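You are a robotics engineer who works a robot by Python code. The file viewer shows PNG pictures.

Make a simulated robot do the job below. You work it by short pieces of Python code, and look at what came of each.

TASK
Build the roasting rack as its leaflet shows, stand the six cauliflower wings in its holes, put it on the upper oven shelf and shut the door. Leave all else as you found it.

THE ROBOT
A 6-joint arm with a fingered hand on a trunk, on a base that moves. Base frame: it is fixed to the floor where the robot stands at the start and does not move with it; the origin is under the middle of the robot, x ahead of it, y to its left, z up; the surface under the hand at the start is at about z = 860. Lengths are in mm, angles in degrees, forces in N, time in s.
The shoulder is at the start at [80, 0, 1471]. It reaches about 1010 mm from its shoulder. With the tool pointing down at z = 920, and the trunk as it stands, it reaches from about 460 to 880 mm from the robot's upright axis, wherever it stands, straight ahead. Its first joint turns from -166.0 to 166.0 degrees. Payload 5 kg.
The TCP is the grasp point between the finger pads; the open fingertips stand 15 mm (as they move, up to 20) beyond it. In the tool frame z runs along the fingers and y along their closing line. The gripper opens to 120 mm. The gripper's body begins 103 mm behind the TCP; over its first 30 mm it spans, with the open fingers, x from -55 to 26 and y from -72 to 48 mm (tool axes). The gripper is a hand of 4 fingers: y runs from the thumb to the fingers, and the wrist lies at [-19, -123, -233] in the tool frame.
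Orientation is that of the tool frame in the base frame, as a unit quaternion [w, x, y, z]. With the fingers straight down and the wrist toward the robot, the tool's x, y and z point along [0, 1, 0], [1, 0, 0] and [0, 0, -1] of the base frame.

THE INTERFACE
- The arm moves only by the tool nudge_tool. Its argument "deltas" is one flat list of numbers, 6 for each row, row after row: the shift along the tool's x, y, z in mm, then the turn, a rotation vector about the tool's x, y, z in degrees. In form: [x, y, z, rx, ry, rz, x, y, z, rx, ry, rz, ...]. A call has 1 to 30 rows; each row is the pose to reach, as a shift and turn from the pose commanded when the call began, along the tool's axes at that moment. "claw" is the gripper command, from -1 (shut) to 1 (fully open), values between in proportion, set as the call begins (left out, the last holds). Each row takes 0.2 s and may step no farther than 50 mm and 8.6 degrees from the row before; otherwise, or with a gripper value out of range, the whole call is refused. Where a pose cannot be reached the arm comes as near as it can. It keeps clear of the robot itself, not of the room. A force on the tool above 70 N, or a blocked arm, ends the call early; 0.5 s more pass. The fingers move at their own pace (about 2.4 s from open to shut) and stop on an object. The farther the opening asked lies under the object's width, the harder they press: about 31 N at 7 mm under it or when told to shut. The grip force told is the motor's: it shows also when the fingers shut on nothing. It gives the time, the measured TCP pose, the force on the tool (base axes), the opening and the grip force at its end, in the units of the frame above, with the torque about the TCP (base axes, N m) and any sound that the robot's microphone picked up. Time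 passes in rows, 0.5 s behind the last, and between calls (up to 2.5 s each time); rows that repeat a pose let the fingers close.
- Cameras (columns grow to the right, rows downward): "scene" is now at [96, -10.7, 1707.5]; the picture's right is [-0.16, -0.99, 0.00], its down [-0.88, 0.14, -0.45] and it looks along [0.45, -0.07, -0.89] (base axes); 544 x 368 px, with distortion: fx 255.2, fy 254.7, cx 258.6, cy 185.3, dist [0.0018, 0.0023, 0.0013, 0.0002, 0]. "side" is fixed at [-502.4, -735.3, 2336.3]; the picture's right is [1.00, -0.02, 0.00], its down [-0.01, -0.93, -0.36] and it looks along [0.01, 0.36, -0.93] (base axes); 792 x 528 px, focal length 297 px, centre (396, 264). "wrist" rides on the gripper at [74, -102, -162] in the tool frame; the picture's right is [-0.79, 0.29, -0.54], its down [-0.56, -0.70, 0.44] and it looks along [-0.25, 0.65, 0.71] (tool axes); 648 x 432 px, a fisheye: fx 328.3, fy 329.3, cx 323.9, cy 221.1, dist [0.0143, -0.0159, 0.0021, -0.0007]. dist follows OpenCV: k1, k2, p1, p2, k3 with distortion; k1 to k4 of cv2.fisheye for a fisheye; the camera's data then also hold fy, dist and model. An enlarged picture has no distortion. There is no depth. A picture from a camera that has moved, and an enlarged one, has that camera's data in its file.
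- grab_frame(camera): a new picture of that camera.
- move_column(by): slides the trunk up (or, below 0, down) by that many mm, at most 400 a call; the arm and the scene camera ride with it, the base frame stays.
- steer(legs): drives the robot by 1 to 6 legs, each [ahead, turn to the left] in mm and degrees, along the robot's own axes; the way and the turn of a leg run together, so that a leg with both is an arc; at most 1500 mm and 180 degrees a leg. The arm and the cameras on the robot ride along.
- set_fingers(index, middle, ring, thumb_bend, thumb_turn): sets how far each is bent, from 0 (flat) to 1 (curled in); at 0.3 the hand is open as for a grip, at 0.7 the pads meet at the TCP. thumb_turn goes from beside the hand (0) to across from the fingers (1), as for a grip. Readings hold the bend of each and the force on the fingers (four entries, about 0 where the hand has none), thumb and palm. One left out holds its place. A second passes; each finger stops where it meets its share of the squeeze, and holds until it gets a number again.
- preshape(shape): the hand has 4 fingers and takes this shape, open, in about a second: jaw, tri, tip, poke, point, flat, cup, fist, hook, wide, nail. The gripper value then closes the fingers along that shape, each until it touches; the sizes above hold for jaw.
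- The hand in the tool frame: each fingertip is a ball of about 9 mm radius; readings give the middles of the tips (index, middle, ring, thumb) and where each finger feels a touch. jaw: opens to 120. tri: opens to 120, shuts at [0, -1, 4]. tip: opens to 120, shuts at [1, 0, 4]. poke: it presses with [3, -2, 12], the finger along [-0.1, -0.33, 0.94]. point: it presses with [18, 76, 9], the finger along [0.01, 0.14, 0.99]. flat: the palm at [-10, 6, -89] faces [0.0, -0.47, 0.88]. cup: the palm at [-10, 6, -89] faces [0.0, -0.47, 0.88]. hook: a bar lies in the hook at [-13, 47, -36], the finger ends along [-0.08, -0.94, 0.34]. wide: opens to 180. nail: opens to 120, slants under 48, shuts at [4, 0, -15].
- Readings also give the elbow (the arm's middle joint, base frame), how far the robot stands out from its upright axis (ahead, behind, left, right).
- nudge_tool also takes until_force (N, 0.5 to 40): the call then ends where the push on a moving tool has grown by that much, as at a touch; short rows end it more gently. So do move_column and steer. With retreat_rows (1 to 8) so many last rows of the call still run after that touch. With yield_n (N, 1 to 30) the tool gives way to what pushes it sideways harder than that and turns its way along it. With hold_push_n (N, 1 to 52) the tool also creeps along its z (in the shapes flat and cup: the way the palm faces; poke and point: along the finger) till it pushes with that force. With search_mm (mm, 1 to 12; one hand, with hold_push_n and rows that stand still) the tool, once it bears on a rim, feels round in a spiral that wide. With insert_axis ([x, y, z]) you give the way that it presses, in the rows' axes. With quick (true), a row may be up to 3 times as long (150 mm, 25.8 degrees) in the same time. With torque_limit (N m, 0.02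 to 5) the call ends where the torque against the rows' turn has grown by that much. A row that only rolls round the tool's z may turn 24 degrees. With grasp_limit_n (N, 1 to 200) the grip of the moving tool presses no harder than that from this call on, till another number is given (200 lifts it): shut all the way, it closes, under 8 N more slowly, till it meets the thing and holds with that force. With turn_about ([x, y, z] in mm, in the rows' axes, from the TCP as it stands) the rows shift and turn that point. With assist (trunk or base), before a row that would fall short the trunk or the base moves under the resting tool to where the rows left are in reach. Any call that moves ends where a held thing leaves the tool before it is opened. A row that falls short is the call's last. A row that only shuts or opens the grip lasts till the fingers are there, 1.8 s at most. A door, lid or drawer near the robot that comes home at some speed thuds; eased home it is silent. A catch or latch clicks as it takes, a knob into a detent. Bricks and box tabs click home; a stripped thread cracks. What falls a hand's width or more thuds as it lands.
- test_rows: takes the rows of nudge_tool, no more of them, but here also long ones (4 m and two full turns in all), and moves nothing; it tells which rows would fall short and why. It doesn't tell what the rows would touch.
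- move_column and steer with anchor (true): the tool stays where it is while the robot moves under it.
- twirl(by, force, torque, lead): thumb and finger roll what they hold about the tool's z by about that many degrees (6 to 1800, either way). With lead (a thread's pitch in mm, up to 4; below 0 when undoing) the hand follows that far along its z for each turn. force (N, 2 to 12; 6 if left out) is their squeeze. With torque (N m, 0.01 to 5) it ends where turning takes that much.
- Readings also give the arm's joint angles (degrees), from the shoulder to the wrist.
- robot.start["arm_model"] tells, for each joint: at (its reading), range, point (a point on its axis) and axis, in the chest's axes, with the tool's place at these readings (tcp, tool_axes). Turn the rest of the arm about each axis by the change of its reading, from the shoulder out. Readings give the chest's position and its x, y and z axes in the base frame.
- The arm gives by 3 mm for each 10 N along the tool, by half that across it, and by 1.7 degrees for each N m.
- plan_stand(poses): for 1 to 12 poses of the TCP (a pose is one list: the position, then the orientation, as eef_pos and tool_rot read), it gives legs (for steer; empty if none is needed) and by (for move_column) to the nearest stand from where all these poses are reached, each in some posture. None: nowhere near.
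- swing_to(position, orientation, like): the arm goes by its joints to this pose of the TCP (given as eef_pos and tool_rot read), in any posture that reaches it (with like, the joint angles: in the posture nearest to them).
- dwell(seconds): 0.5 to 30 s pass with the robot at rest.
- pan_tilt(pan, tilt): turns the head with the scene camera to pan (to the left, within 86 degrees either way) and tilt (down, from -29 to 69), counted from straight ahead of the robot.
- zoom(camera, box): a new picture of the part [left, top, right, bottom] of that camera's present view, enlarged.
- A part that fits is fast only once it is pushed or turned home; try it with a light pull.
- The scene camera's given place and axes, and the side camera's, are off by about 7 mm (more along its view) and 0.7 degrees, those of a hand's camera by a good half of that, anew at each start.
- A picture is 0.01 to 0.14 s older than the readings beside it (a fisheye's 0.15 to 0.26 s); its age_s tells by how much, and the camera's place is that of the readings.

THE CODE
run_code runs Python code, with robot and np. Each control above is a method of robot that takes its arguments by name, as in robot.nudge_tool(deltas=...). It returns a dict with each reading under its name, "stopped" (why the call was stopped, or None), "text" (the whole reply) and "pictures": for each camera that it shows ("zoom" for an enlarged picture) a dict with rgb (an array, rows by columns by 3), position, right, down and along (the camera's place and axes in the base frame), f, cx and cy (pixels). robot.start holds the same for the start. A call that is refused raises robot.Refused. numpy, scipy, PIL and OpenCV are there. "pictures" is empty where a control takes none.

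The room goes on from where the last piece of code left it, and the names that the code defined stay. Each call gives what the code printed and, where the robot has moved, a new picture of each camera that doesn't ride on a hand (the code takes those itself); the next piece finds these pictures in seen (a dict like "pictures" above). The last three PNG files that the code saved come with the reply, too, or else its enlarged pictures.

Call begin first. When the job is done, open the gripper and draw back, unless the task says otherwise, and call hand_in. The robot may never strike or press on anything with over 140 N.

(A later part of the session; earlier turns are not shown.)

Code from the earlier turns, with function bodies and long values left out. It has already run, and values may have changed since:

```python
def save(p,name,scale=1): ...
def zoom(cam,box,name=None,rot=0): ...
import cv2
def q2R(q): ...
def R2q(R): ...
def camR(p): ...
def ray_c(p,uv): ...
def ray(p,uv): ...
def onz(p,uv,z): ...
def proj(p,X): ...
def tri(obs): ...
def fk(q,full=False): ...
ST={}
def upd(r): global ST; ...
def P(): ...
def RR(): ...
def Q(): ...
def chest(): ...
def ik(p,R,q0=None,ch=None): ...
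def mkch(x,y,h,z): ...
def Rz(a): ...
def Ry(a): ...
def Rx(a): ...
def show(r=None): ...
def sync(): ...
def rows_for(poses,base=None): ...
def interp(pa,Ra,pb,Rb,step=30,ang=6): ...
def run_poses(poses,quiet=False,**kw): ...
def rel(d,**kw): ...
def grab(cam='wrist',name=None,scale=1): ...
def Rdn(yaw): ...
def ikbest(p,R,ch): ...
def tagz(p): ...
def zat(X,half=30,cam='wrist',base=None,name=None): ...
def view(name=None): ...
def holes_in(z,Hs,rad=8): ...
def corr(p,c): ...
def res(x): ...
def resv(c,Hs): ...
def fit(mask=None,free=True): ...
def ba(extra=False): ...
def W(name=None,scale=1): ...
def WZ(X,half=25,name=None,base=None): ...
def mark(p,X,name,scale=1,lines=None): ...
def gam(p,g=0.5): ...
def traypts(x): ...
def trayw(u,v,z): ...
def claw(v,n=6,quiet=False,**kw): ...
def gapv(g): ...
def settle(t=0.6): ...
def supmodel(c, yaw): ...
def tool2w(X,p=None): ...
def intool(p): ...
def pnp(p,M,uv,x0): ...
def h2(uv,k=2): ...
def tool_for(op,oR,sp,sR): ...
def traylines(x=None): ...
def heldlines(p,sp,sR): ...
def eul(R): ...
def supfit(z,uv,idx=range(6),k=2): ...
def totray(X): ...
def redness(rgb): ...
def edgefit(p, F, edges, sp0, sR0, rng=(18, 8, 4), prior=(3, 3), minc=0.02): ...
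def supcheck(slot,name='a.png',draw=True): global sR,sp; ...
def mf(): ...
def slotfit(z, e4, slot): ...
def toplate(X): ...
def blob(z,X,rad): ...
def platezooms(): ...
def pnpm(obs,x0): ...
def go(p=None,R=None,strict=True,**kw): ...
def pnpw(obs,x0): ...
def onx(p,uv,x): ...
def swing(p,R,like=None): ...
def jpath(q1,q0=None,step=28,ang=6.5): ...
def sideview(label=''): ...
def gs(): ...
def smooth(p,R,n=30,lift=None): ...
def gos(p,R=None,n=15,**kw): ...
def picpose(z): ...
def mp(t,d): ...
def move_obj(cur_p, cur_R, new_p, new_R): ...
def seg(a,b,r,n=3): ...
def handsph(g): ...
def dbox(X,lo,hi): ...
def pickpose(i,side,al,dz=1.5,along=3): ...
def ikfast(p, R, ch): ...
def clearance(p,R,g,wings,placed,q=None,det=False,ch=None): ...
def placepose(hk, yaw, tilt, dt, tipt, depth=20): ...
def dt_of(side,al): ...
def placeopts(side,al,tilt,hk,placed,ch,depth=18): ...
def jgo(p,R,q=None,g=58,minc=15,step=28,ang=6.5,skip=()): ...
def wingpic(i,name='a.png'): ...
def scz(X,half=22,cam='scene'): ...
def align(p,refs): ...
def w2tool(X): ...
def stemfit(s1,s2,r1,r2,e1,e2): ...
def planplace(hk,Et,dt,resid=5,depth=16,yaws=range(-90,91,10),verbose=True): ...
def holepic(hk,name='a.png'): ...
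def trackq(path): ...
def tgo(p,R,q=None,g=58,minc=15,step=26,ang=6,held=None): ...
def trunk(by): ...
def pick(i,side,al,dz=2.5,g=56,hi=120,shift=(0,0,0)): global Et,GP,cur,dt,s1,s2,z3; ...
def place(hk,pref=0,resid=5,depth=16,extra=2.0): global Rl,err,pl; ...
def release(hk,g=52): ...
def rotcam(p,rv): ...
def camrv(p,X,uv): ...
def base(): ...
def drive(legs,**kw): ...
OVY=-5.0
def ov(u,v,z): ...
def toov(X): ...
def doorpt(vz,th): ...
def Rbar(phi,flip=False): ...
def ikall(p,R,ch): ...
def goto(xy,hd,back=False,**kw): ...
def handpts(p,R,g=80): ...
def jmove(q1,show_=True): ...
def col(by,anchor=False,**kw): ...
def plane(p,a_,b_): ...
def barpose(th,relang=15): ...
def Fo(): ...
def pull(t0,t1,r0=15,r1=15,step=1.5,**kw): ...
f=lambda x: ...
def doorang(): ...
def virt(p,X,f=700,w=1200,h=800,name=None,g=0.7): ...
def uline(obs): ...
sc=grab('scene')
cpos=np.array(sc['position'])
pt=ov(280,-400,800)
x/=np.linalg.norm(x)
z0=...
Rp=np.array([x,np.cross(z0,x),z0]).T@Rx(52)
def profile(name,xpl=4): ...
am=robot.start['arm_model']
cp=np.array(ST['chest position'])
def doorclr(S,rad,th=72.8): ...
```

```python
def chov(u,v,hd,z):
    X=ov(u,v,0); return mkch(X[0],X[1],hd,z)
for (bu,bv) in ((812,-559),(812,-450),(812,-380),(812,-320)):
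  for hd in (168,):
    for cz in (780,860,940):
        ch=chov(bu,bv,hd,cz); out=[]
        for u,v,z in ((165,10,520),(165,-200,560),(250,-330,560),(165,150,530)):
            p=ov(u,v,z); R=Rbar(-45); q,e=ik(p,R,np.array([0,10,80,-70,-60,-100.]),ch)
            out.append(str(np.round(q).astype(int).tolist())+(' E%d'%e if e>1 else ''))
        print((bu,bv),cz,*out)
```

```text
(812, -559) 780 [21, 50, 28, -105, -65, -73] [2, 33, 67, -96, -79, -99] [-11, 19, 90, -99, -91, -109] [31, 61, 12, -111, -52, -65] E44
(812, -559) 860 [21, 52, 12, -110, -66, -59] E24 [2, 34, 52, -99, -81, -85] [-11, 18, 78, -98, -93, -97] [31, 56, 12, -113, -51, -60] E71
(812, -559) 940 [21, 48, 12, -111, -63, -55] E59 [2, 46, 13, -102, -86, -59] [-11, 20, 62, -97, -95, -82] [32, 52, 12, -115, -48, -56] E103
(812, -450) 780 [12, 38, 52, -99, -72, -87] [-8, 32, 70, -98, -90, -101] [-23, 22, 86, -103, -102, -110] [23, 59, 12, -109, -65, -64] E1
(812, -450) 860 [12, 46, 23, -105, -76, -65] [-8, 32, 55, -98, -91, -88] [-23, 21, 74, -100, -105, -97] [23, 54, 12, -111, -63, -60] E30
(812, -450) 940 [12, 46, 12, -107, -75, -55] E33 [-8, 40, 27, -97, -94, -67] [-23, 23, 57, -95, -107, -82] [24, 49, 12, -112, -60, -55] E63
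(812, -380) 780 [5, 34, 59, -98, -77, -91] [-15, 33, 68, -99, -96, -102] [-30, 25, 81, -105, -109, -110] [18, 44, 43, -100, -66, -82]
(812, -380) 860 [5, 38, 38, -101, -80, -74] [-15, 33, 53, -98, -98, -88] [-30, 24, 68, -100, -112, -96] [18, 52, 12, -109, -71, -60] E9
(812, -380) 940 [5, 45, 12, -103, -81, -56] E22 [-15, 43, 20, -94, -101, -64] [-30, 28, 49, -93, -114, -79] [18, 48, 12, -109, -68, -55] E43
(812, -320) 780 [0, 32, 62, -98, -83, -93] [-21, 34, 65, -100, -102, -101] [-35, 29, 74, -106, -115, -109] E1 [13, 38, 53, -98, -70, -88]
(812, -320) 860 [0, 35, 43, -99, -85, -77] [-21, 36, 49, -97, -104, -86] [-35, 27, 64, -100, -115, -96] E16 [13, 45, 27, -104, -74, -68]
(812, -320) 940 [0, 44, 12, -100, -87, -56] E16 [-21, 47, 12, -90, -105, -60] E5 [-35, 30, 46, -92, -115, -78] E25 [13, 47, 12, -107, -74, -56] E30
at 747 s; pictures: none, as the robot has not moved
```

```python
def armsph(q,ch):
    _,_,pts=fk(q,True); cp,cR=ch; A=pts@cR.T+cp
    S=[];rad=[]
    for a,b,r in ((A[1],A[2],65),(A[2],A[3],65),(A[3],A[4],55)):
        for t in np.linspace(0,1,8): S.append(a+(b-a)*t); rad.append(r)
    return np.array(S),np.array(rad,float),A
for (bu,bv) in ((812,-480),(812,-400),(812,-330)):
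    for cz in (780,830):
        ch=chov(bu,bv,168,cz); print((bu,bv),cz)
        for u,v,z in ((165,10,520),(165,-150,545),(250,-250,600),(165,150,530)):
            p=ov(u,v,z); R=Rbar(-45); q,e=ik(p,R,np.array([0,10,80,-70,-60,-100.]),ch)
            S,rad,A=armsph(q,ch); Sh,rh=handpts(p,R,50)
            print('    ',(u,v,z),np.round(q),round(e),'elbow',np.round(toov(A[2])),'wrist',np.round(toov(A[4])),'clr73',round(doorclr(S,rad)),round(doorclr(Sh,rh)),'clr85',round(doorclr(S,rad,85)))
```

```text
(812, -480) 780
     (165, 10, 520) [ 14.  40.  48. -99. -69. -85.] 0 elbow [ 461. -364.  494.] wrist [ 146. -242.  442.] clr73 47 71 clr85 127
     (165, -150, 545) [ -0.  32.  66. -97. -82. -97.] 0 elbow [ 485. -441.  456.] wrist [ 146. -402.  467.] clr73 0 48 clr85 101
     (250, -250, 600) [ -11.   21.   95.  -99.  -90. -115.] 0 elbow [ 554. -481.  412.] wrist [ 231. -502.  522.] clr73 -19 89 clr85 83
     (165, 150, 530) [  25.   59.   12. -110.  -61.  -64.] 12 elbow [ 420. -273.  606.] wrist [ 158. -108.  460.] clr73 130 122 clr85 165
(812, -480) 830
     (165, 10, 520) [  14.   44.   32. -104.  -72.  -72.] 0 elbow [ 443. -358.  564.] wrist [ 146. -242.  442.] clr73 74 71 clr85 136
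     (165, -150, 545) [ -0.  33.  57. -98. -83. -89.] 0 elbow [ 483. -441.  508.] wrist [ 146. -402.  467.] clr73 34 48 clr85 135
     (250, -250, 600) [ -11.   19.   89.  -99.  -91. -108.] 0 elbow [ 566. -481.  457.] wrist [ 231. -502.  522.] clr73 12 89 clr85 115
     (165, 150, 530) [  25.   56.   12. -111.  -60.  -61.] 29 elbow [ 429. -277.  635.] wrist [ 175. -116.  473.] clr73 140 122 clr85 177
(812, -400) 780
     (165, 10, 520) [  7.  35.  57. -98. -76. -90.] 0 elbow [ 476. -325.  468.] wrist [ 146. -242.  442.] clr73 39 71 clr85 112
     (165, -150, 545) [ -8.  31.  67. -98. -90. -99.] 0 elbow [ 487. -395.  453.] wrist [ 146. -402.  467.] clr73 8 48 clr85 101
     (250, -250, 600) [ -20.   22.   92. -103.  -98. -116.] 0 elbow [ 548. -431.  417.] wrist [ 231. -502.  522.] clr73 -14 89 clr85 90
     (165, 150, 530) [  19.   46.   38. -102.  -65.  -80.] 0 elbow [ 445. -249.  526.] wrist [ 146. -102.  452.] clr73 108 122 clr85 158
(812, -400) 830
     (165, 10, 520) [   7.   37.   46. -100.  -77.  -80.] 0 elbow [ 467. -323.  527.] wrist [ 146. -242.  442.] clr73 74 71 clr85 136
     (165, -150, 545) [ -8.  32.  58. -98. -91. -90.] 0 elbow [ 485. -395.  504.] wrist [ 146. -402.  467.] clr73 41 48 clr85 136
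     (250, -250, 600) [ -20.   20.   86. -101. -100. -108.] 0 elbow [ 559. -429.  462.] wrist [ 231. -502.  522.] clr73 15 89 clr85 121
     (165, 150, 530) [  19.   55.   12. -109.  -69.  -61.] 3 elbow [ 415. -234.  626.] wrist [ 149. -103.  455.] clr73 127 122 clr85 160
(812, -330) 780
     (165, 10, 520) [  1.  32.  62. -98. -82. -93.] 0 elbow [ 484. -287.  457.] wrist [ 146. -242.  442.] clr73 39 71 clr85 107
     (165, -150, 545) [-15.  32.  66. -99. -97. -99.] 0 elbow [ 484. -355.  457.] wrist [ 146. -402.  467.] clr73 18 48 clr85 106
     (250, -250, 600) [ -27.   25.   88. -106. -105. -116.] 0 elbow [ 539. -390.  426.] wrist [ 231. -502.  522.] clr73 0 89 clr85 99
     (165, 150, 530) [ 13.  39.  51. -98. -70. -88.] 0 elbow [ 464. -220.  488.] wrist [ 146. -102.  452.] clr73 89 122 clr85 139
(812, -330) 830
     (165, 10, 520) [  1.  34.  51. -99. -83. -84.] 0 elbow [ 477. -286.  512.] wrist [ 146. -242.  442.] clr73 74 71 clr85 136
     (165, -150, 545) [-15.  33.  57. -98. -98. -91.] 0 elbow [ 482. -355.  509.] wrist [ 146. -402.  467.] clr73 50 48 clr85 141
     (250, -250, 600) [ -27.   23.   82. -103. -107. -108.] 0 elbow [ 549. -387.  471.] wrist [ 231. -502.  522.] clr73 28 89 clr85 129
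     (165, 150, 530) [  13.   42.   38. -102.  -72.  -76.] 0 elbow [ 452. -216.  551.] wrist [ 146. -102.  452.] clr73 125 122 clr85 158
at 747 s; pictures: none, as the robot has not moved
```

```python
def edgepose(th,yaw=30,s=683,u=290,back=0):
    R0=Rbar(90-th); R=R0@Ry(-yaw)
    b=doorpt([10.5,s],th); return ov(u,b[0],b[1])-R[:,2]*back,R
p,R=edgepose(73); print(R[:,2]@Rz(OVY),R[:,0]@Rz(OVY))
for yaw in (30,40):
  for cz in (760,860,940):
    ch=(np.array([cp[0],cp[1],cz]),chest()[1]); out=[]
    for th,bk in ((73,90),(73,0),(80,0),(88,0),(88,80)):
        p,R=edgepose(th,yaw,back=bk); q,e=ik(p,R,np.array([-30,10,80,-50,-90,-90.]),ch)
        out.append(str(np.round(q).astype(int).tolist())+(' E%d'%e if e>1 else ''))
    print(yaw,cz,*out)
```

```text
[-0.5   0.83 -0.25] [ 0.87  0.48 -0.15]
30 760 [-31, 2, 130, -41, -113, -114] [-17, 2, 124, -34, -103, -120] [-23, -1, 114, -42, -94, -112] [-27, -2, 99, -50, -86, -101] [-39, -3, 100, -52, -96, -93]
30 860 [-31, -5, 118, -38, -99, -102] [-17, -3, 112, -33, -88, -111] [-23, -3, 99, -42, -81, -101] [-27, 0, 79, -52, -75, -87] [-39, -1, 81, -51, -85, -80]
30 940 [-31, -7, 106, -37, -88, -94] [-17, -4, 100, -34, -77, -103] [-23, -2, 84, -45, -71, -91] [-27, 6, 58, -57, -66, -73] [-39, 5, 60, -54, -76, -67]
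40 760 [-30, -7, 137, -37, -104, -119] [-15, -3, 129, -29, -95, -127] [-21, -7, 119, -38, -85, -119] [-26, -7, 104, -48, -77, -108] [-40, -10, 107, -51, -88, -99]
40 860 [-30, -13, 124, -35, -89, -108] [-15, -8, 116, -29, -79, -119] [-21, -9, 104, -40, -72, -108] [-26, -5, 85, -52, -66, -94] [-40, -8, 88, -53, -77, -86]
40 940 [-30, -15, 112, -36, -78, -100] [-15, -9, 104, -31, -67, -111] [-21, -7, 89, -44, -62, -98] [-26, 0, 65, -59, -58, -80] [-40, -3, 69, -56, -69, -73]
at 747 s; pictures: none, as the robot has not moved
```

```python
claw(gapv(90),n=2)
p,R=edgepose(72.8,30,back=110); pp=p+np.array([0,0,180.])
print(ik(pp,R,Q()))
go(ov(300,-520,700),Rz(30)@Rbar(-10),step=30)
go(pp,R,step=30)
col(-180); go(p,R); settle()
w=W(); mark(w,None,'w.png',1.5,lines=[[ov(u,*doorpt([vv,711],72.8)) for u in (462,300,100)] for vv in (-12,33)])
```

```text
t 748.3 pos [-1181.9  1046.6   800.3] F [-0.8  0.6  0.9] T [-0.02  0.03 -0.01] gap 87.6 grip 0.1 q [ -19.2   10.1   94.8 -103.   -99.5 -157.4] stopped None {}
   tips [[8.5, 53.1, 5.0], [-14.2, 54.1, 3.8], [-36.0, 54.1, 0.4], [0.4, -55.6, 3.9]] ff [0.0, 0.0, 0.0, 0.0, 0.0, 0.0] bend [0.4, 0.4, 0.4, 0.41, 0.99]
(array([-34.62,  -5.75, 116.88, -38.43, -99.33, -98.62]), 1.7889755743799845e-13)
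t 751.0 pos [-1171.8   925.3   700.4] F [-0.1 -0.2 -0.8] T [ 0.02 -0.01  0.  ] gap 87.6 grip 0.0 q [ -37.3    3.3  114.8  -66.2 -102.8 -115.4] stopped None {}
t 752.6 pos [-1130.7   900.2   557. ] F [ 0.  -0.8 -0.2] T [-0.03  0.03  0.02] gap 87.7 grip 0.0 q [-34.6  -5.4 116.6 -38.7 -99.4 -98.8] stopped None {}
chest 879.8 tcp(oven) [ 343.13 -540.65  377.9 ] None
t 756.5 pos [-1127.4   899.    375. ] F [ 0.3 -0.5  0.5] T [0.   0.04 0.02] gap 87.7 grip 0.0 q [-34.8  -6.  116.7 -38.5 -98.8 -98.1] stopped None {}
at 757 s; pictures: scene, side, w.png
```

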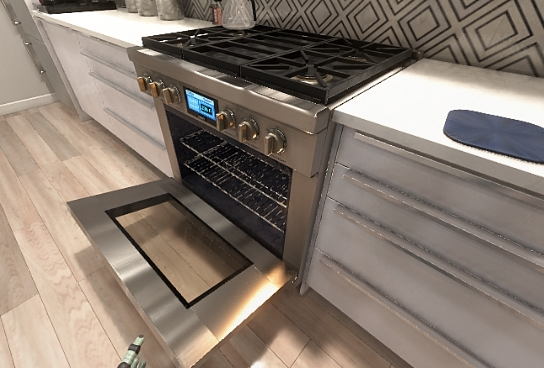

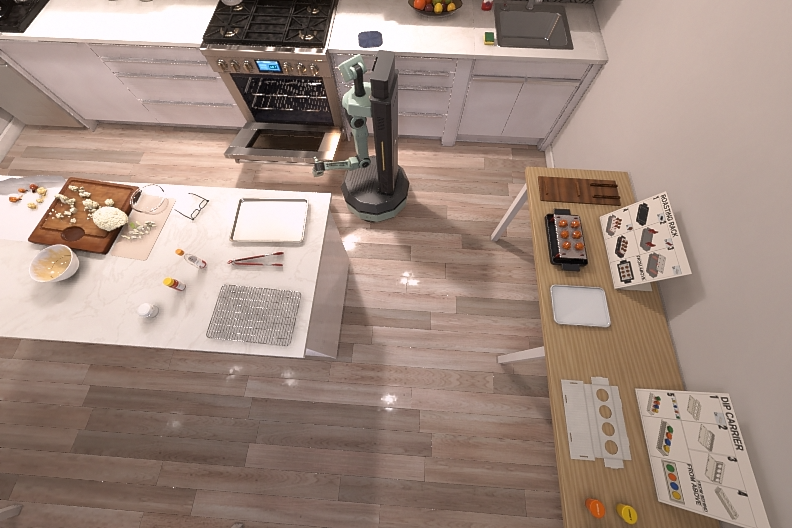

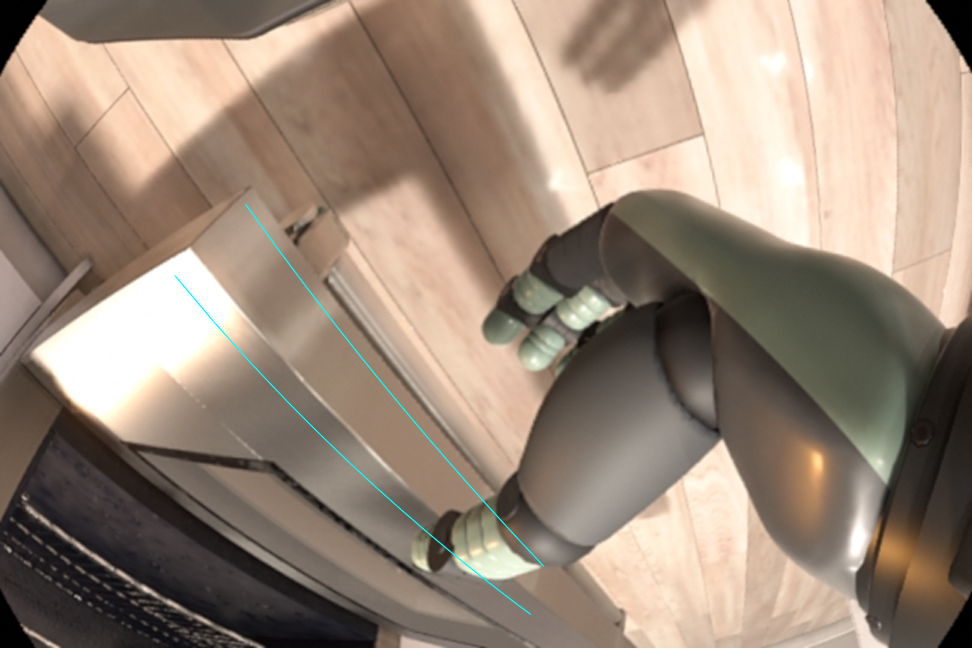

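```python
def edgepose(th,yaw=30,s=686,u=290,back=0,mid=4.):
    R0=Rbar(90-th); R=R0@Ry(-yaw)
    b=doorpt([mid,s],th); return ov(u,b[0],b[1])-R[:,2]*back,R
p,R=edgepose(72.8,30,back=110); go(p,R)
p,R=edgepose(72.8,30); go(p,R,step=15,until_force=5)
claw(-1,n=8,grasp_limit_n=8); settle(); gs(); print(Fo())
W('w.png',1.5)
```

```text
t 757.9 pos [-1127.3   894.1   369.4] F [ 0.1 -0.1  0.4] T [-0.03  0.01  0.02] gap 87.7 grip 0.1 q [-35.6  -5.9 115.6 -38.6 -98.7 -96.8] stopped None {}
t 762.8 pos [-1175.5   990.    342.5] F [0.  1.1 0.2] T [-0.01  0.02  0.  ] gap 87.7 grip 0.1 q [ -17.9   -3.6  108.6  -33.6  -84.9 -107.7] stopped None {}
t 766.8 pos [-1175.6   990.    342.3] F [ 0.3  0.1 -0.5] T [ 0.01 -0.06  0.01] gap 40.4 grip 7.3 q [ -18.    -3.6  108.5  -33.7  -84.9 -107.7] stopped None {}
   tips [[7.7, 29.5, 4.1], [-13.7, 29.4, 4.4], [-36.0, 29.6, 0.0], [0.0, -27.8, 3.0]] ff [2.9, 2.2, 2.0, 0.0, 6.5, 0.0] bend [0.57, 0.57, 0.57, 0.57, 1.0]
   touch [[8.7, 21.4, 3.5], [-14.0, 21.3, 4.0], [-35.4, 22.2, -0.4], [0.3, -20.0, 2.6]] ff [2.9, 2.3, 2.0, 0.0, 6.5] gap 40.4
[-1.06  0.65  0.08]
at 767 s; pictures: scene, side, w.png
```

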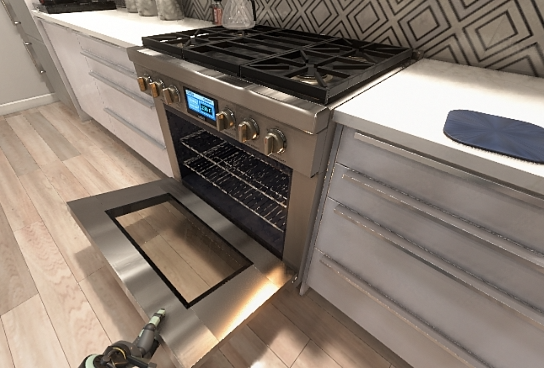

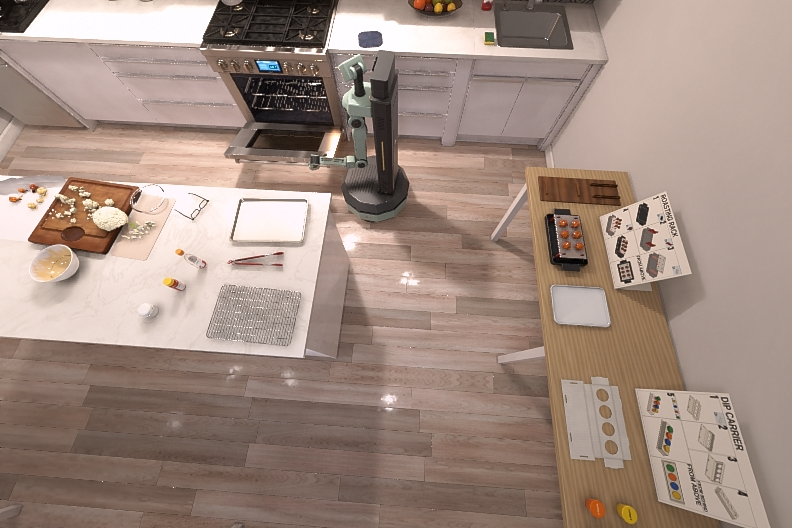

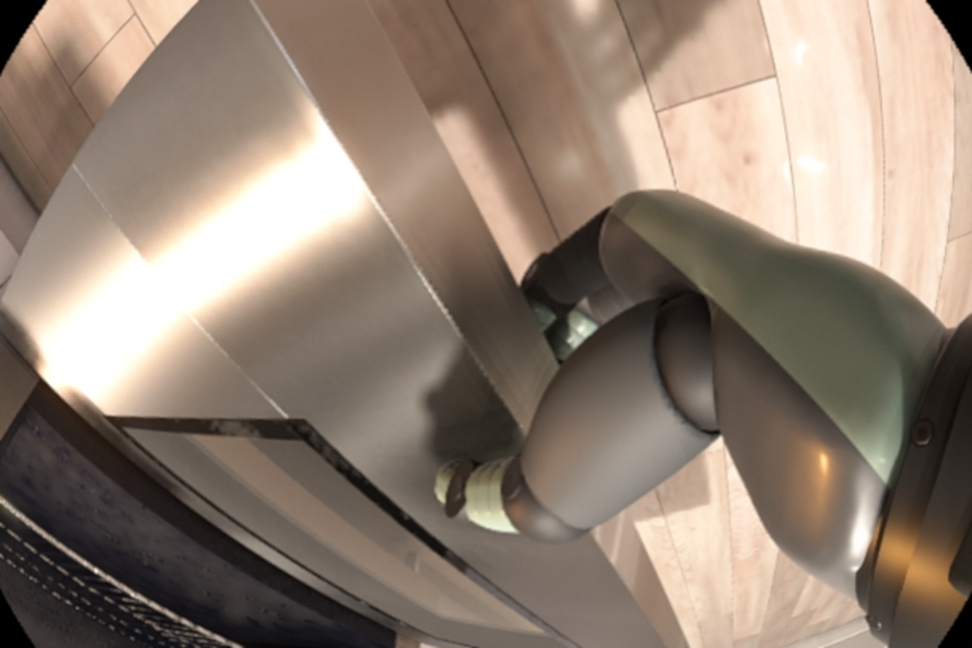

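```python
def swing(t0,t1,step=1.0,**kw):
    n=int(np.ceil(abs(t1-t0)/step)); r=run_poses([edgepose(t0+(t1-t0)*i/n) for i in range(1,n+1)],**kw); settle(); gs(); print(toov(P()),Fo()); return r
swing(72.8,81,until_force=12)
swing(81,87,until_force=10)
```

```text
t 770.7 pos [-1176.6   973.8   276. ] F [3.  1.4 1.7] T [ 0.   -0.01  0.03] gap 38.9 grip 8.2 q [-24.1  -2.5  91.7 -44.5 -77.2 -95. ] stopped None {}
   touch [[6.8, 20.5, 5.1], [-15.2, 21.3, 4.6], [-36.1, 21.4, 0.7], [0.0, -21.5, 3.7]] ff [2.4, 1.5, 1.1, 0.0, 7.7] gap 39.0
[ 289.62 -470.65  276.  ] [2.54 0.83 2.39]
t 773.7 pos [-1178.1   969.2   225.5] F [ 2.3 -0.1  6.1] T [0.03 0.07 0.  ] gap 38.9 grip 8.2 q [-27.    0.8  76.1 -52.4 -73.  -84.5] stopped None {}
   touch [[7.3, 18.3, 4.1], [-15.1, 20.2, 4.1], None, [-1.0, -23.1, 3.6]] ff [1.3, 0.4, 0.2, 0.0, 8.7] gap 39.0
[ 288.43 -475.37  225.3 ] [2.02 0.17 6.3 ]
at 774 s; pictures: scene, side
```

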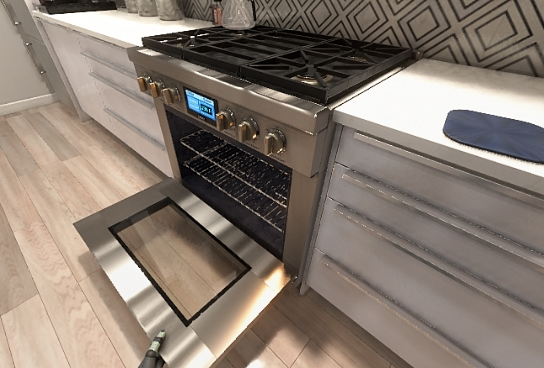

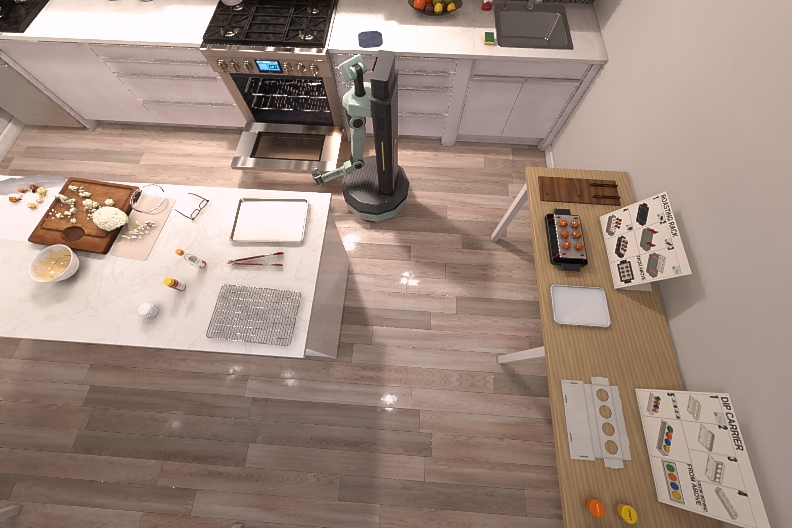

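```python
swing(87,86.6)
DOORTH=86.6
claw(gapv(75),n=6); settle(1.5); gs(); print(Fo())
p,R=edgepose(86.6,back=100); go(p,R,step=20,until_force=5)
col(400); col(130)
```

```text
t 775.0 pos [-1177.1   969.    227.3] F [0.4 0.3 0.6] T [ 0.03 -0.01  0.01] gap 38.4 grip 8.2 q [-26.9   0.7  76.8 -52.  -73.3 -85.2] stopped None {}
   touch [[8.4, 20.8, 4.2], [-14.8, 21.3, 4.9], [-35.8, 22.3, -0.2], [-0.9, -21.8, 3.7]] ff [2.7, 1.5, 1.3, 0.0, 7.2] gap 39.2
[ 289.54 -475.47  227.3 ] [0.26 0.27 1.29]
t 778.2 pos [-1177.   969.   227.] F [ 0.1 -0.4  0.8] T [0.01 0.01 0.  ] gap 74.8 grip 0.1 q [-26.9   0.7  76.7 -52.  -73.3 -85.2] stopped None {}
   tips [[8.3, 46.5, 5.4], [-14.2, 46.9, 5.6], [-35.8, 47.9, -0.3], [0.2, -46.6, 4.0]] ff [0.0, 0.0, 0.1, 0.0, 0.0, 0.0] bend [0.45, 0.45, 0.45, 0.45, 1.0]
   touch None ff [0.0, 0.0, 0.0, 0.1, 0.1] gap 74.8
[ 0.23 -0.04  0.08]
t 784.2 pos [-1132.5   879.9   233.7] F [0.8 0.5 0.8] T [-0.01 -0.03 -0.02] gap 74.8 grip 0.1 q [-42.7  -0.3  79.  -50.3 -86.1 -76.4] stopped None {}
chest 1275.9 tcp(oven) [ 341.54 -561.57  632.7 ] None
chest 1408.4 tcp(oven) [ 341.12 -561.31  763.2 ] None
at 793 s; pictures: scene, side
```

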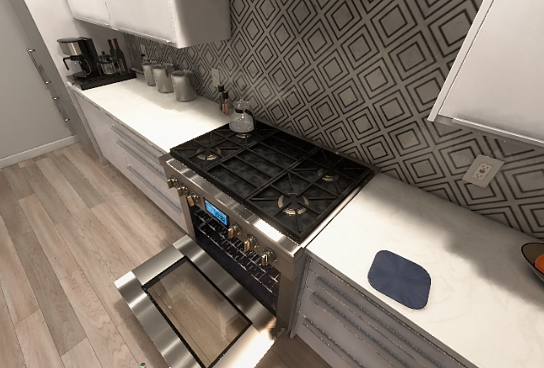

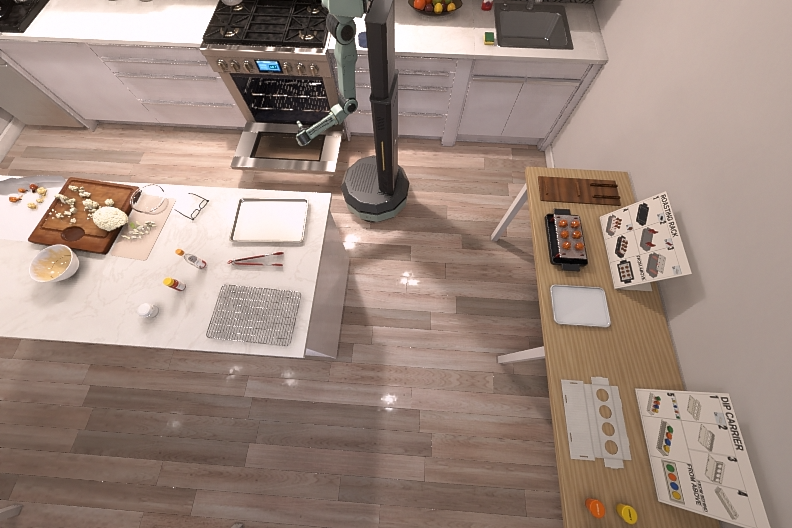

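```python
col(140)
qT=np.array([0,12,124,0,-104,0.])
path=jmove(qT)
print(len(path),[np.round(toov(p_)).tolist() for p_,_ in path[::5]])
print(robot.test_rows(deltas=rows_for(path[:30]))['text'])
run_poses(path); sync()
upd(robot.pan_tilt(pan=0,tilt=50))
```

```text
chest 1548.3 tcp(oven) [ 340.95 -561.72  903.  ] None
21 [[339.0, -558.0, 907.0], [324.0, -548.0, 934.0], [300.0, -544.0, 976.0], [269.0, -534.0, 1045.0], [248.0, -514.0, 1133.0]]
every row is in reach
fingertips at the last pose, as now bent (base frame): [[-1269.0, 937.0, 1124.0], [-1264.0, 960.0, 1124.0], [-1260.0, 980.0, 1129.0], [-1176.0, 926.0, 1134.0]]
t 800.5 pos [-1221.    935.1  1133.4] F [ 0.4 -0.4 -0.1] T [-0.02  0.02 -0.02] gap 74.8 grip 0.2 q [   0.6   11.9  124.1    0.7 -104.     0. ] stopped None {}
at 802 s; pictures: scene, side
```

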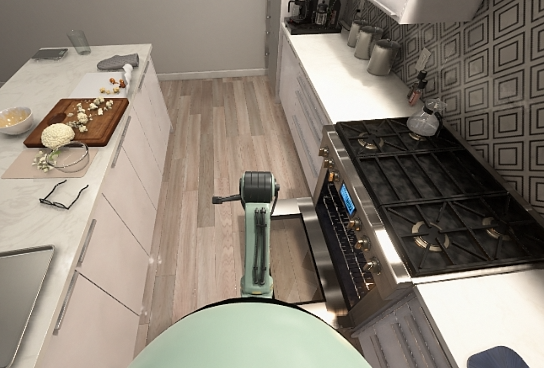

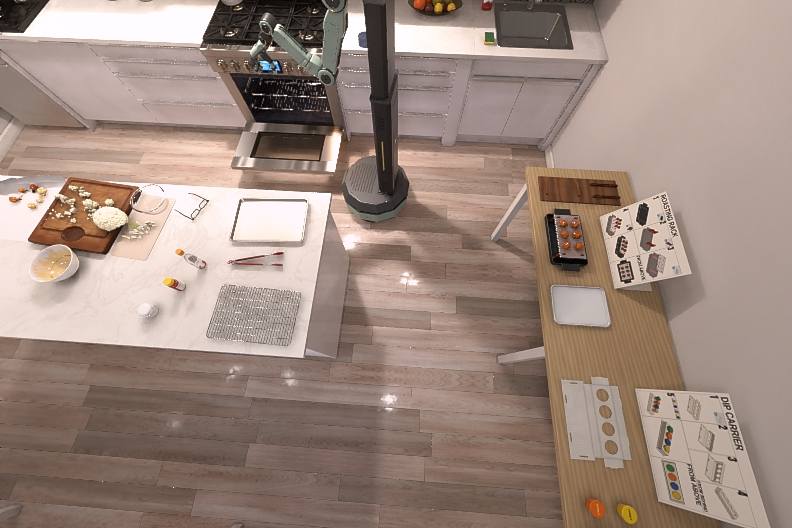

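```python
drive([[-140,0]])
goto((-450,20),-4.5)
upd(robot.pan_tilt(pan=-20,tilt=48))
sc=grab('scene','s.png',2)
```

```text
base [-525.3  808.1  168.2] [-527.7, 809.0, 1548.9] tcp [-1088.9   907.6  1132.2] None
[[0.0, 107.3], [791.7, 0.0], [0.0, 80.0]]
base [-454.7   16.2   -4.9] [-456.2, 18.9, 1548.5] tcp [ 112.   -12.  1133.3] None
at 820 s; pictures: scene, side, s.png
```

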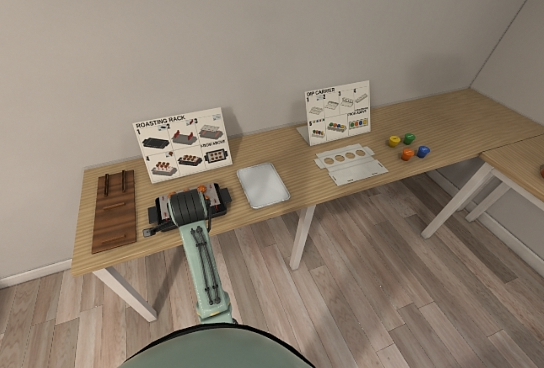

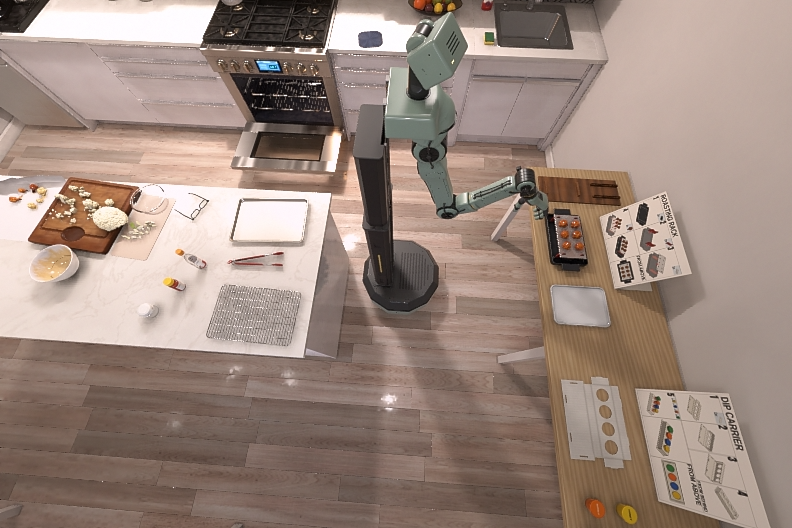

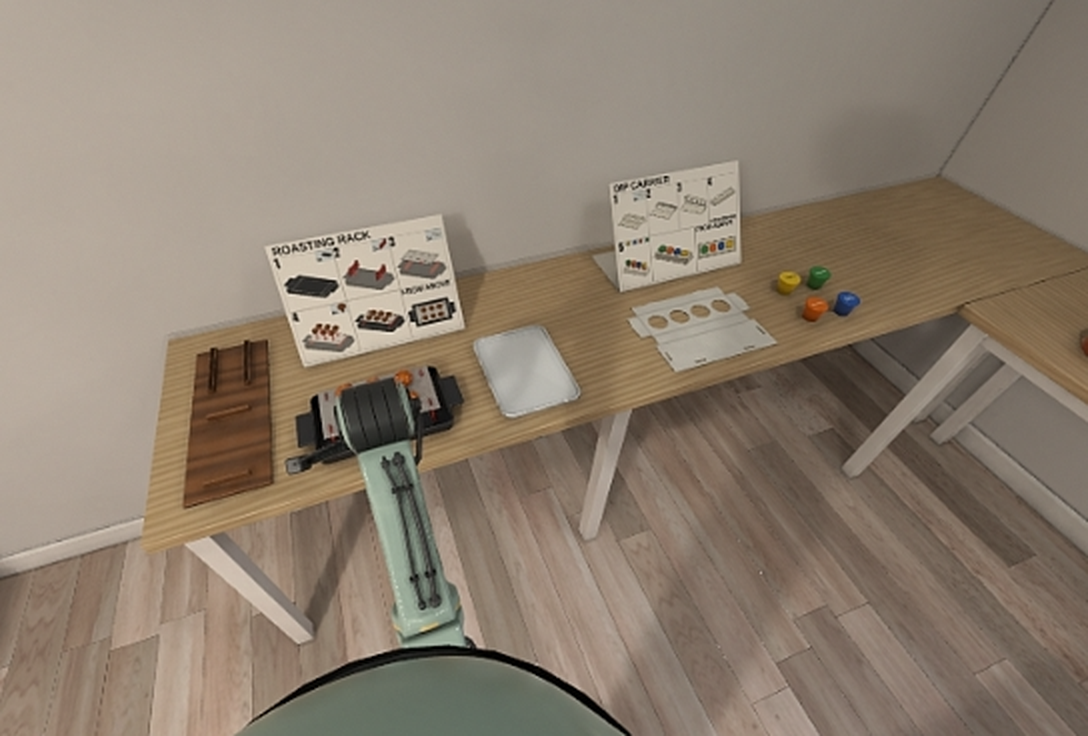

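```python
Rl=Rz(-4.45)@Ry(-25)@Rdn(0); print(Rl)
print(ik([150,-110,1000],Rl))
go([150,-110,1010],Rl,step=30)
col(-170)
settle(); wF=W(); print(wF['position'])
vF=virt(wF,trayw(-90,0,870),f=800,name='vF.png',g=.8)
z=WZ([trayw(-90,-190,850),trayw(-90,190,950)],10,base=wF); vZ=virt(z,trayw(-90,0,890),f=1100,name='vZ.png',g=.7)
```

```text
[[ 0.08  0.9   0.42]
 [ 1.   -0.07 -0.03]
 [ 0.    0.42 -0.91]]
(array([ 16.75,  -5.67, 105.46,  23.28, -41.28, -26.18]), 1.1000997948270482e-11)
t 821.6 pos [ 150.6 -112.3 1010. ] F [-0.2 -0.1 -0.6] T [ 0.02 -0.01 -0.02] gap 74.9 grip 0.0 q [ 17.   -5.5 107.   22.9 -43.1 -25.6] stopped None {}
chest 1378.5 tcp(oven) [ 1706.46 -1436.14   840.7 ] None
[ -5.89 -24.03 941.91]
at 825 s; pictures: scene, side, vF.png, vZ.png
```

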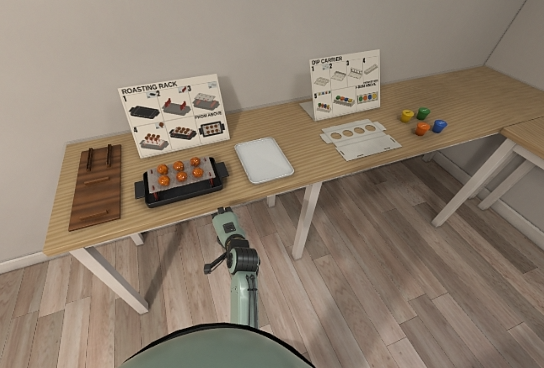

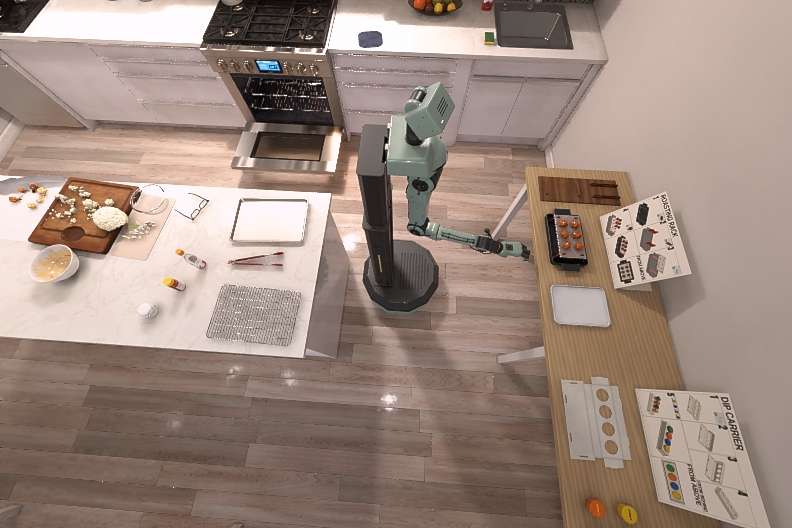

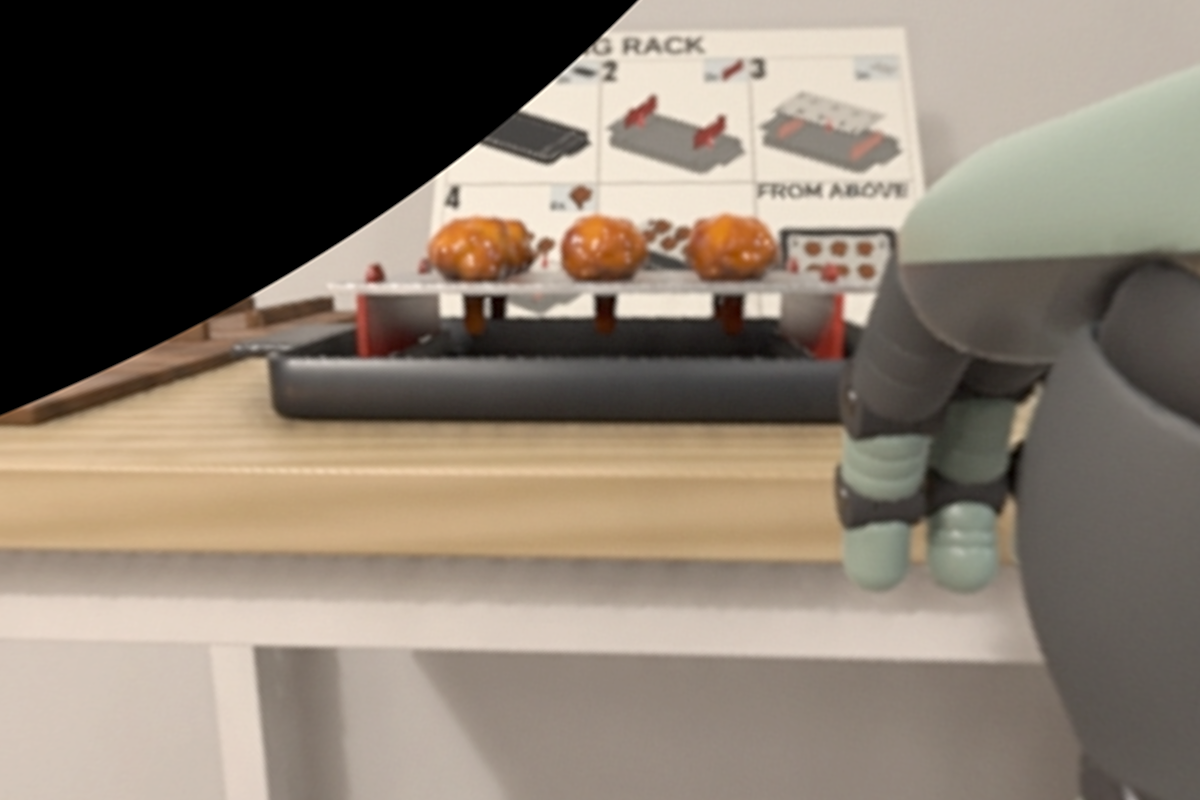

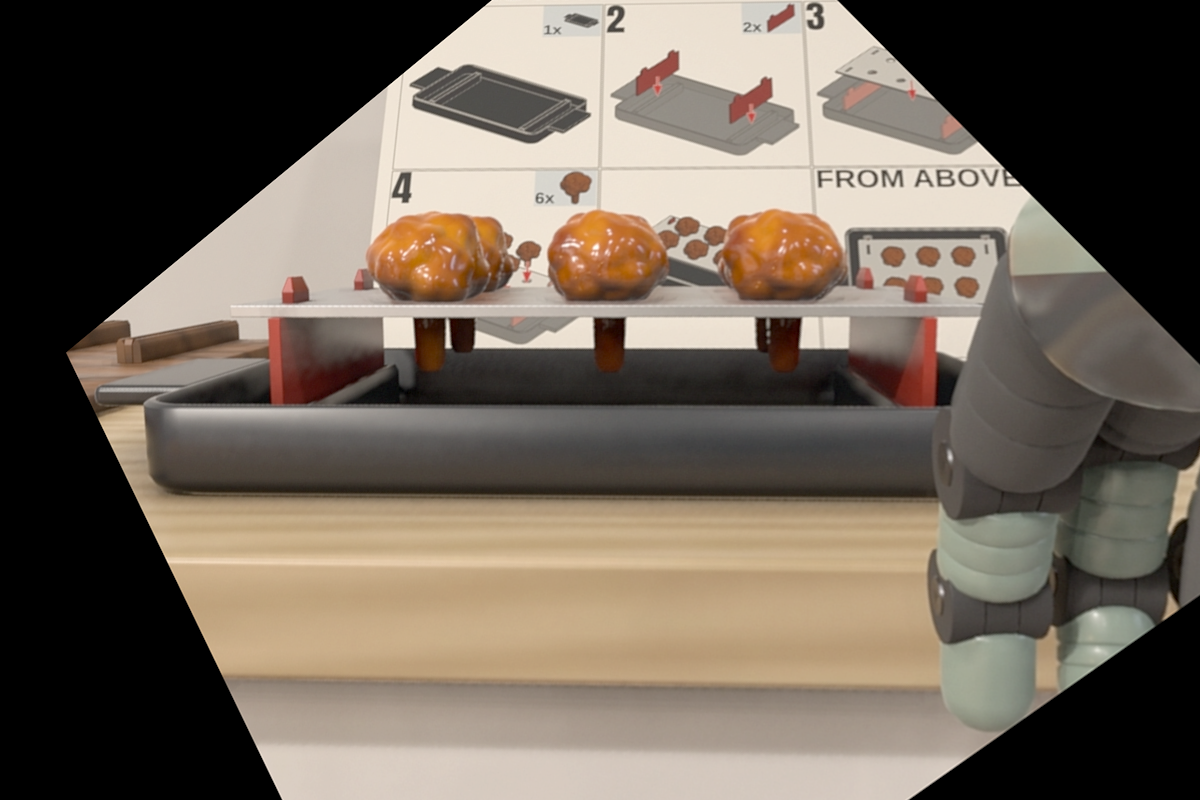

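```python
col(170); rel([60,0,0]); settle(); wG=W()
z=WZ([trayw(-90,-190,830),trayw(-90,190,950),trayw(90,0,950),trayw(-150,0,830)],10,base=wG); vY=virt(z,trayw(-90,0,890),f=1100,name='vY.png',g=.7)
print(totray(wF['position']),totray(wG['position']))
```

```text
chest 1546.1 tcp(oven) [ 1705.61 -1436.71  1009.1 ] None
t 829.4 pos [ 209.4 -110.6 1011.2] F [-0.3 -0.8 -0.8] T [-0.05  0.01  0.01] gap 74.9 grip 0.1 q [ 13.7   2.4  99.1  18.8 -42.  -21.1] stopped None {}
[-430.02  -15.64  941.91] [-371.36  -11.47 1113.51]
at 830 s; pictures: scene, side, vY.png
```

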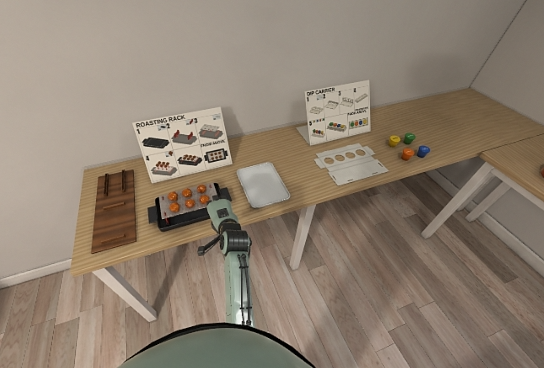

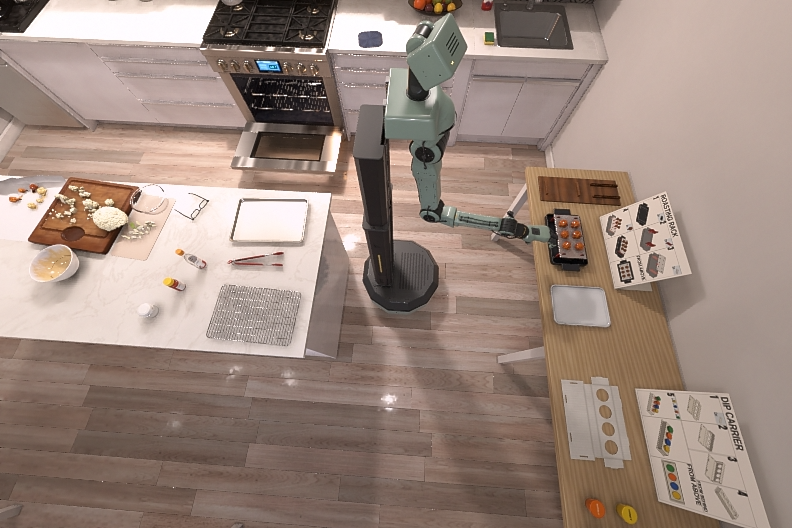

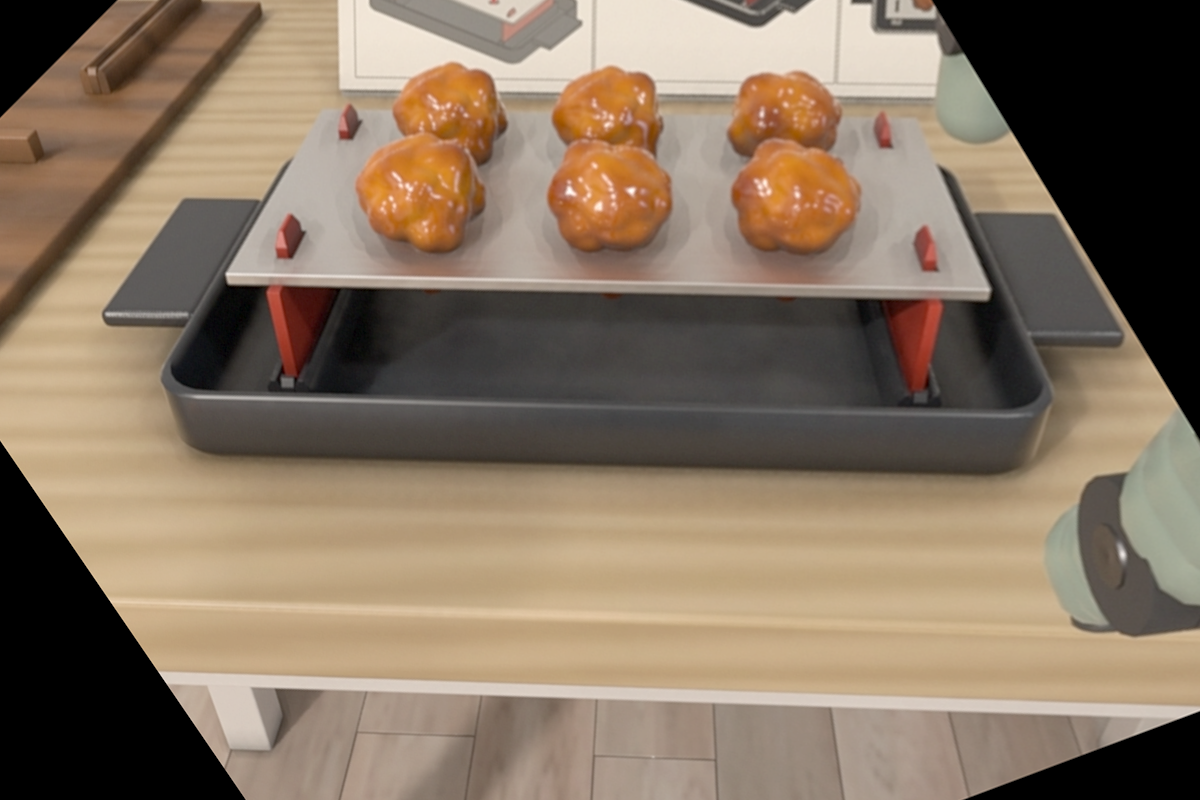

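```python
RT=Rz(-4.45)
def vline(obs):
    A=[];b=[]
    for p,uv in obs:
        d=ray(p,uv)[0]@RT; o=totray(p['position']); n=np.array([-d[2],d[0]]); n/=np.linalg.norm(n); A.append(n); b.append(n@o[[0,2]])
    A=np.array(A);b=np.array(b); x=np.linalg.lstsq(A,b,rcond=None)[0]; return x,A@x-b
print('rim outer top',vline([(vZ,(600,407)),(vY,(600,404))]))
print('wall bottom',vline([(vZ,(600,495)),(vY,(600,463))]))
print('plate top edge',vline([(vZ,(600,305)),(vY,(600,284))]))
print('plate bottom edge',vline([(vZ,(600,317)),(vY,(600,293))]))
print('table top edge',vline([(vZ,(600,566)),(vY,(600,616))]))
print('table lower edge',vline([(vZ,(600,683)),(vY,(600,687))]))
for uv in ((150,601),(600,616),(1000,630)): print(totray(onz(vY,uv,859)))
for uv in ((227,274),(990,292),(323,111),(917,118)): print('plate',totray(onz(vY,uv,918.5)))
for uv in ((200,393),(1000,411),(103,316),(1123,336),(185,199),(1055,214)): print('rim',totray(onz(vY,uv,890)))
```

```text
rim outer top (array([-89.15, 887.65]), array([-0., -0.]))
wall bottom (array([-85.47, 858.42]), array([0., 0.]))
plate top edge (array([-63.74, 917.97]), array([ 0., -0.]))
plate bottom edge (array([-62.9 , 913.91]), array([-0., -0.]))
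table top edge (array([-151.38,  855.29]), array([0., 0.]))
table lower edge (array([-153.89,  824.01]), array([0., 0.]))
[-154.25  133.63  859.  ]
[-154.55   -2.63  859.  ]
[-155.06 -120.58  859.  ]
plate [-63.46 125.49 918.5 ]
plate [ -64.22 -125.96  918.5 ]
plate [ 67.29 124.58 918.5 ]
plate [  70.46 -127.09  918.5 ]
rim [-91.66 131.83 890.  ]
rim [ -90.45 -129.23  890.  ]
rim [-48.5  181.57 890.  ]
rim [ -46.21 -182.82  890.  ]
rim [ 39.98 181.65 890.  ]
rim [  41.85 -183.75  890.  ]
at 830 s; pictures: none, as the robot has not moved
```

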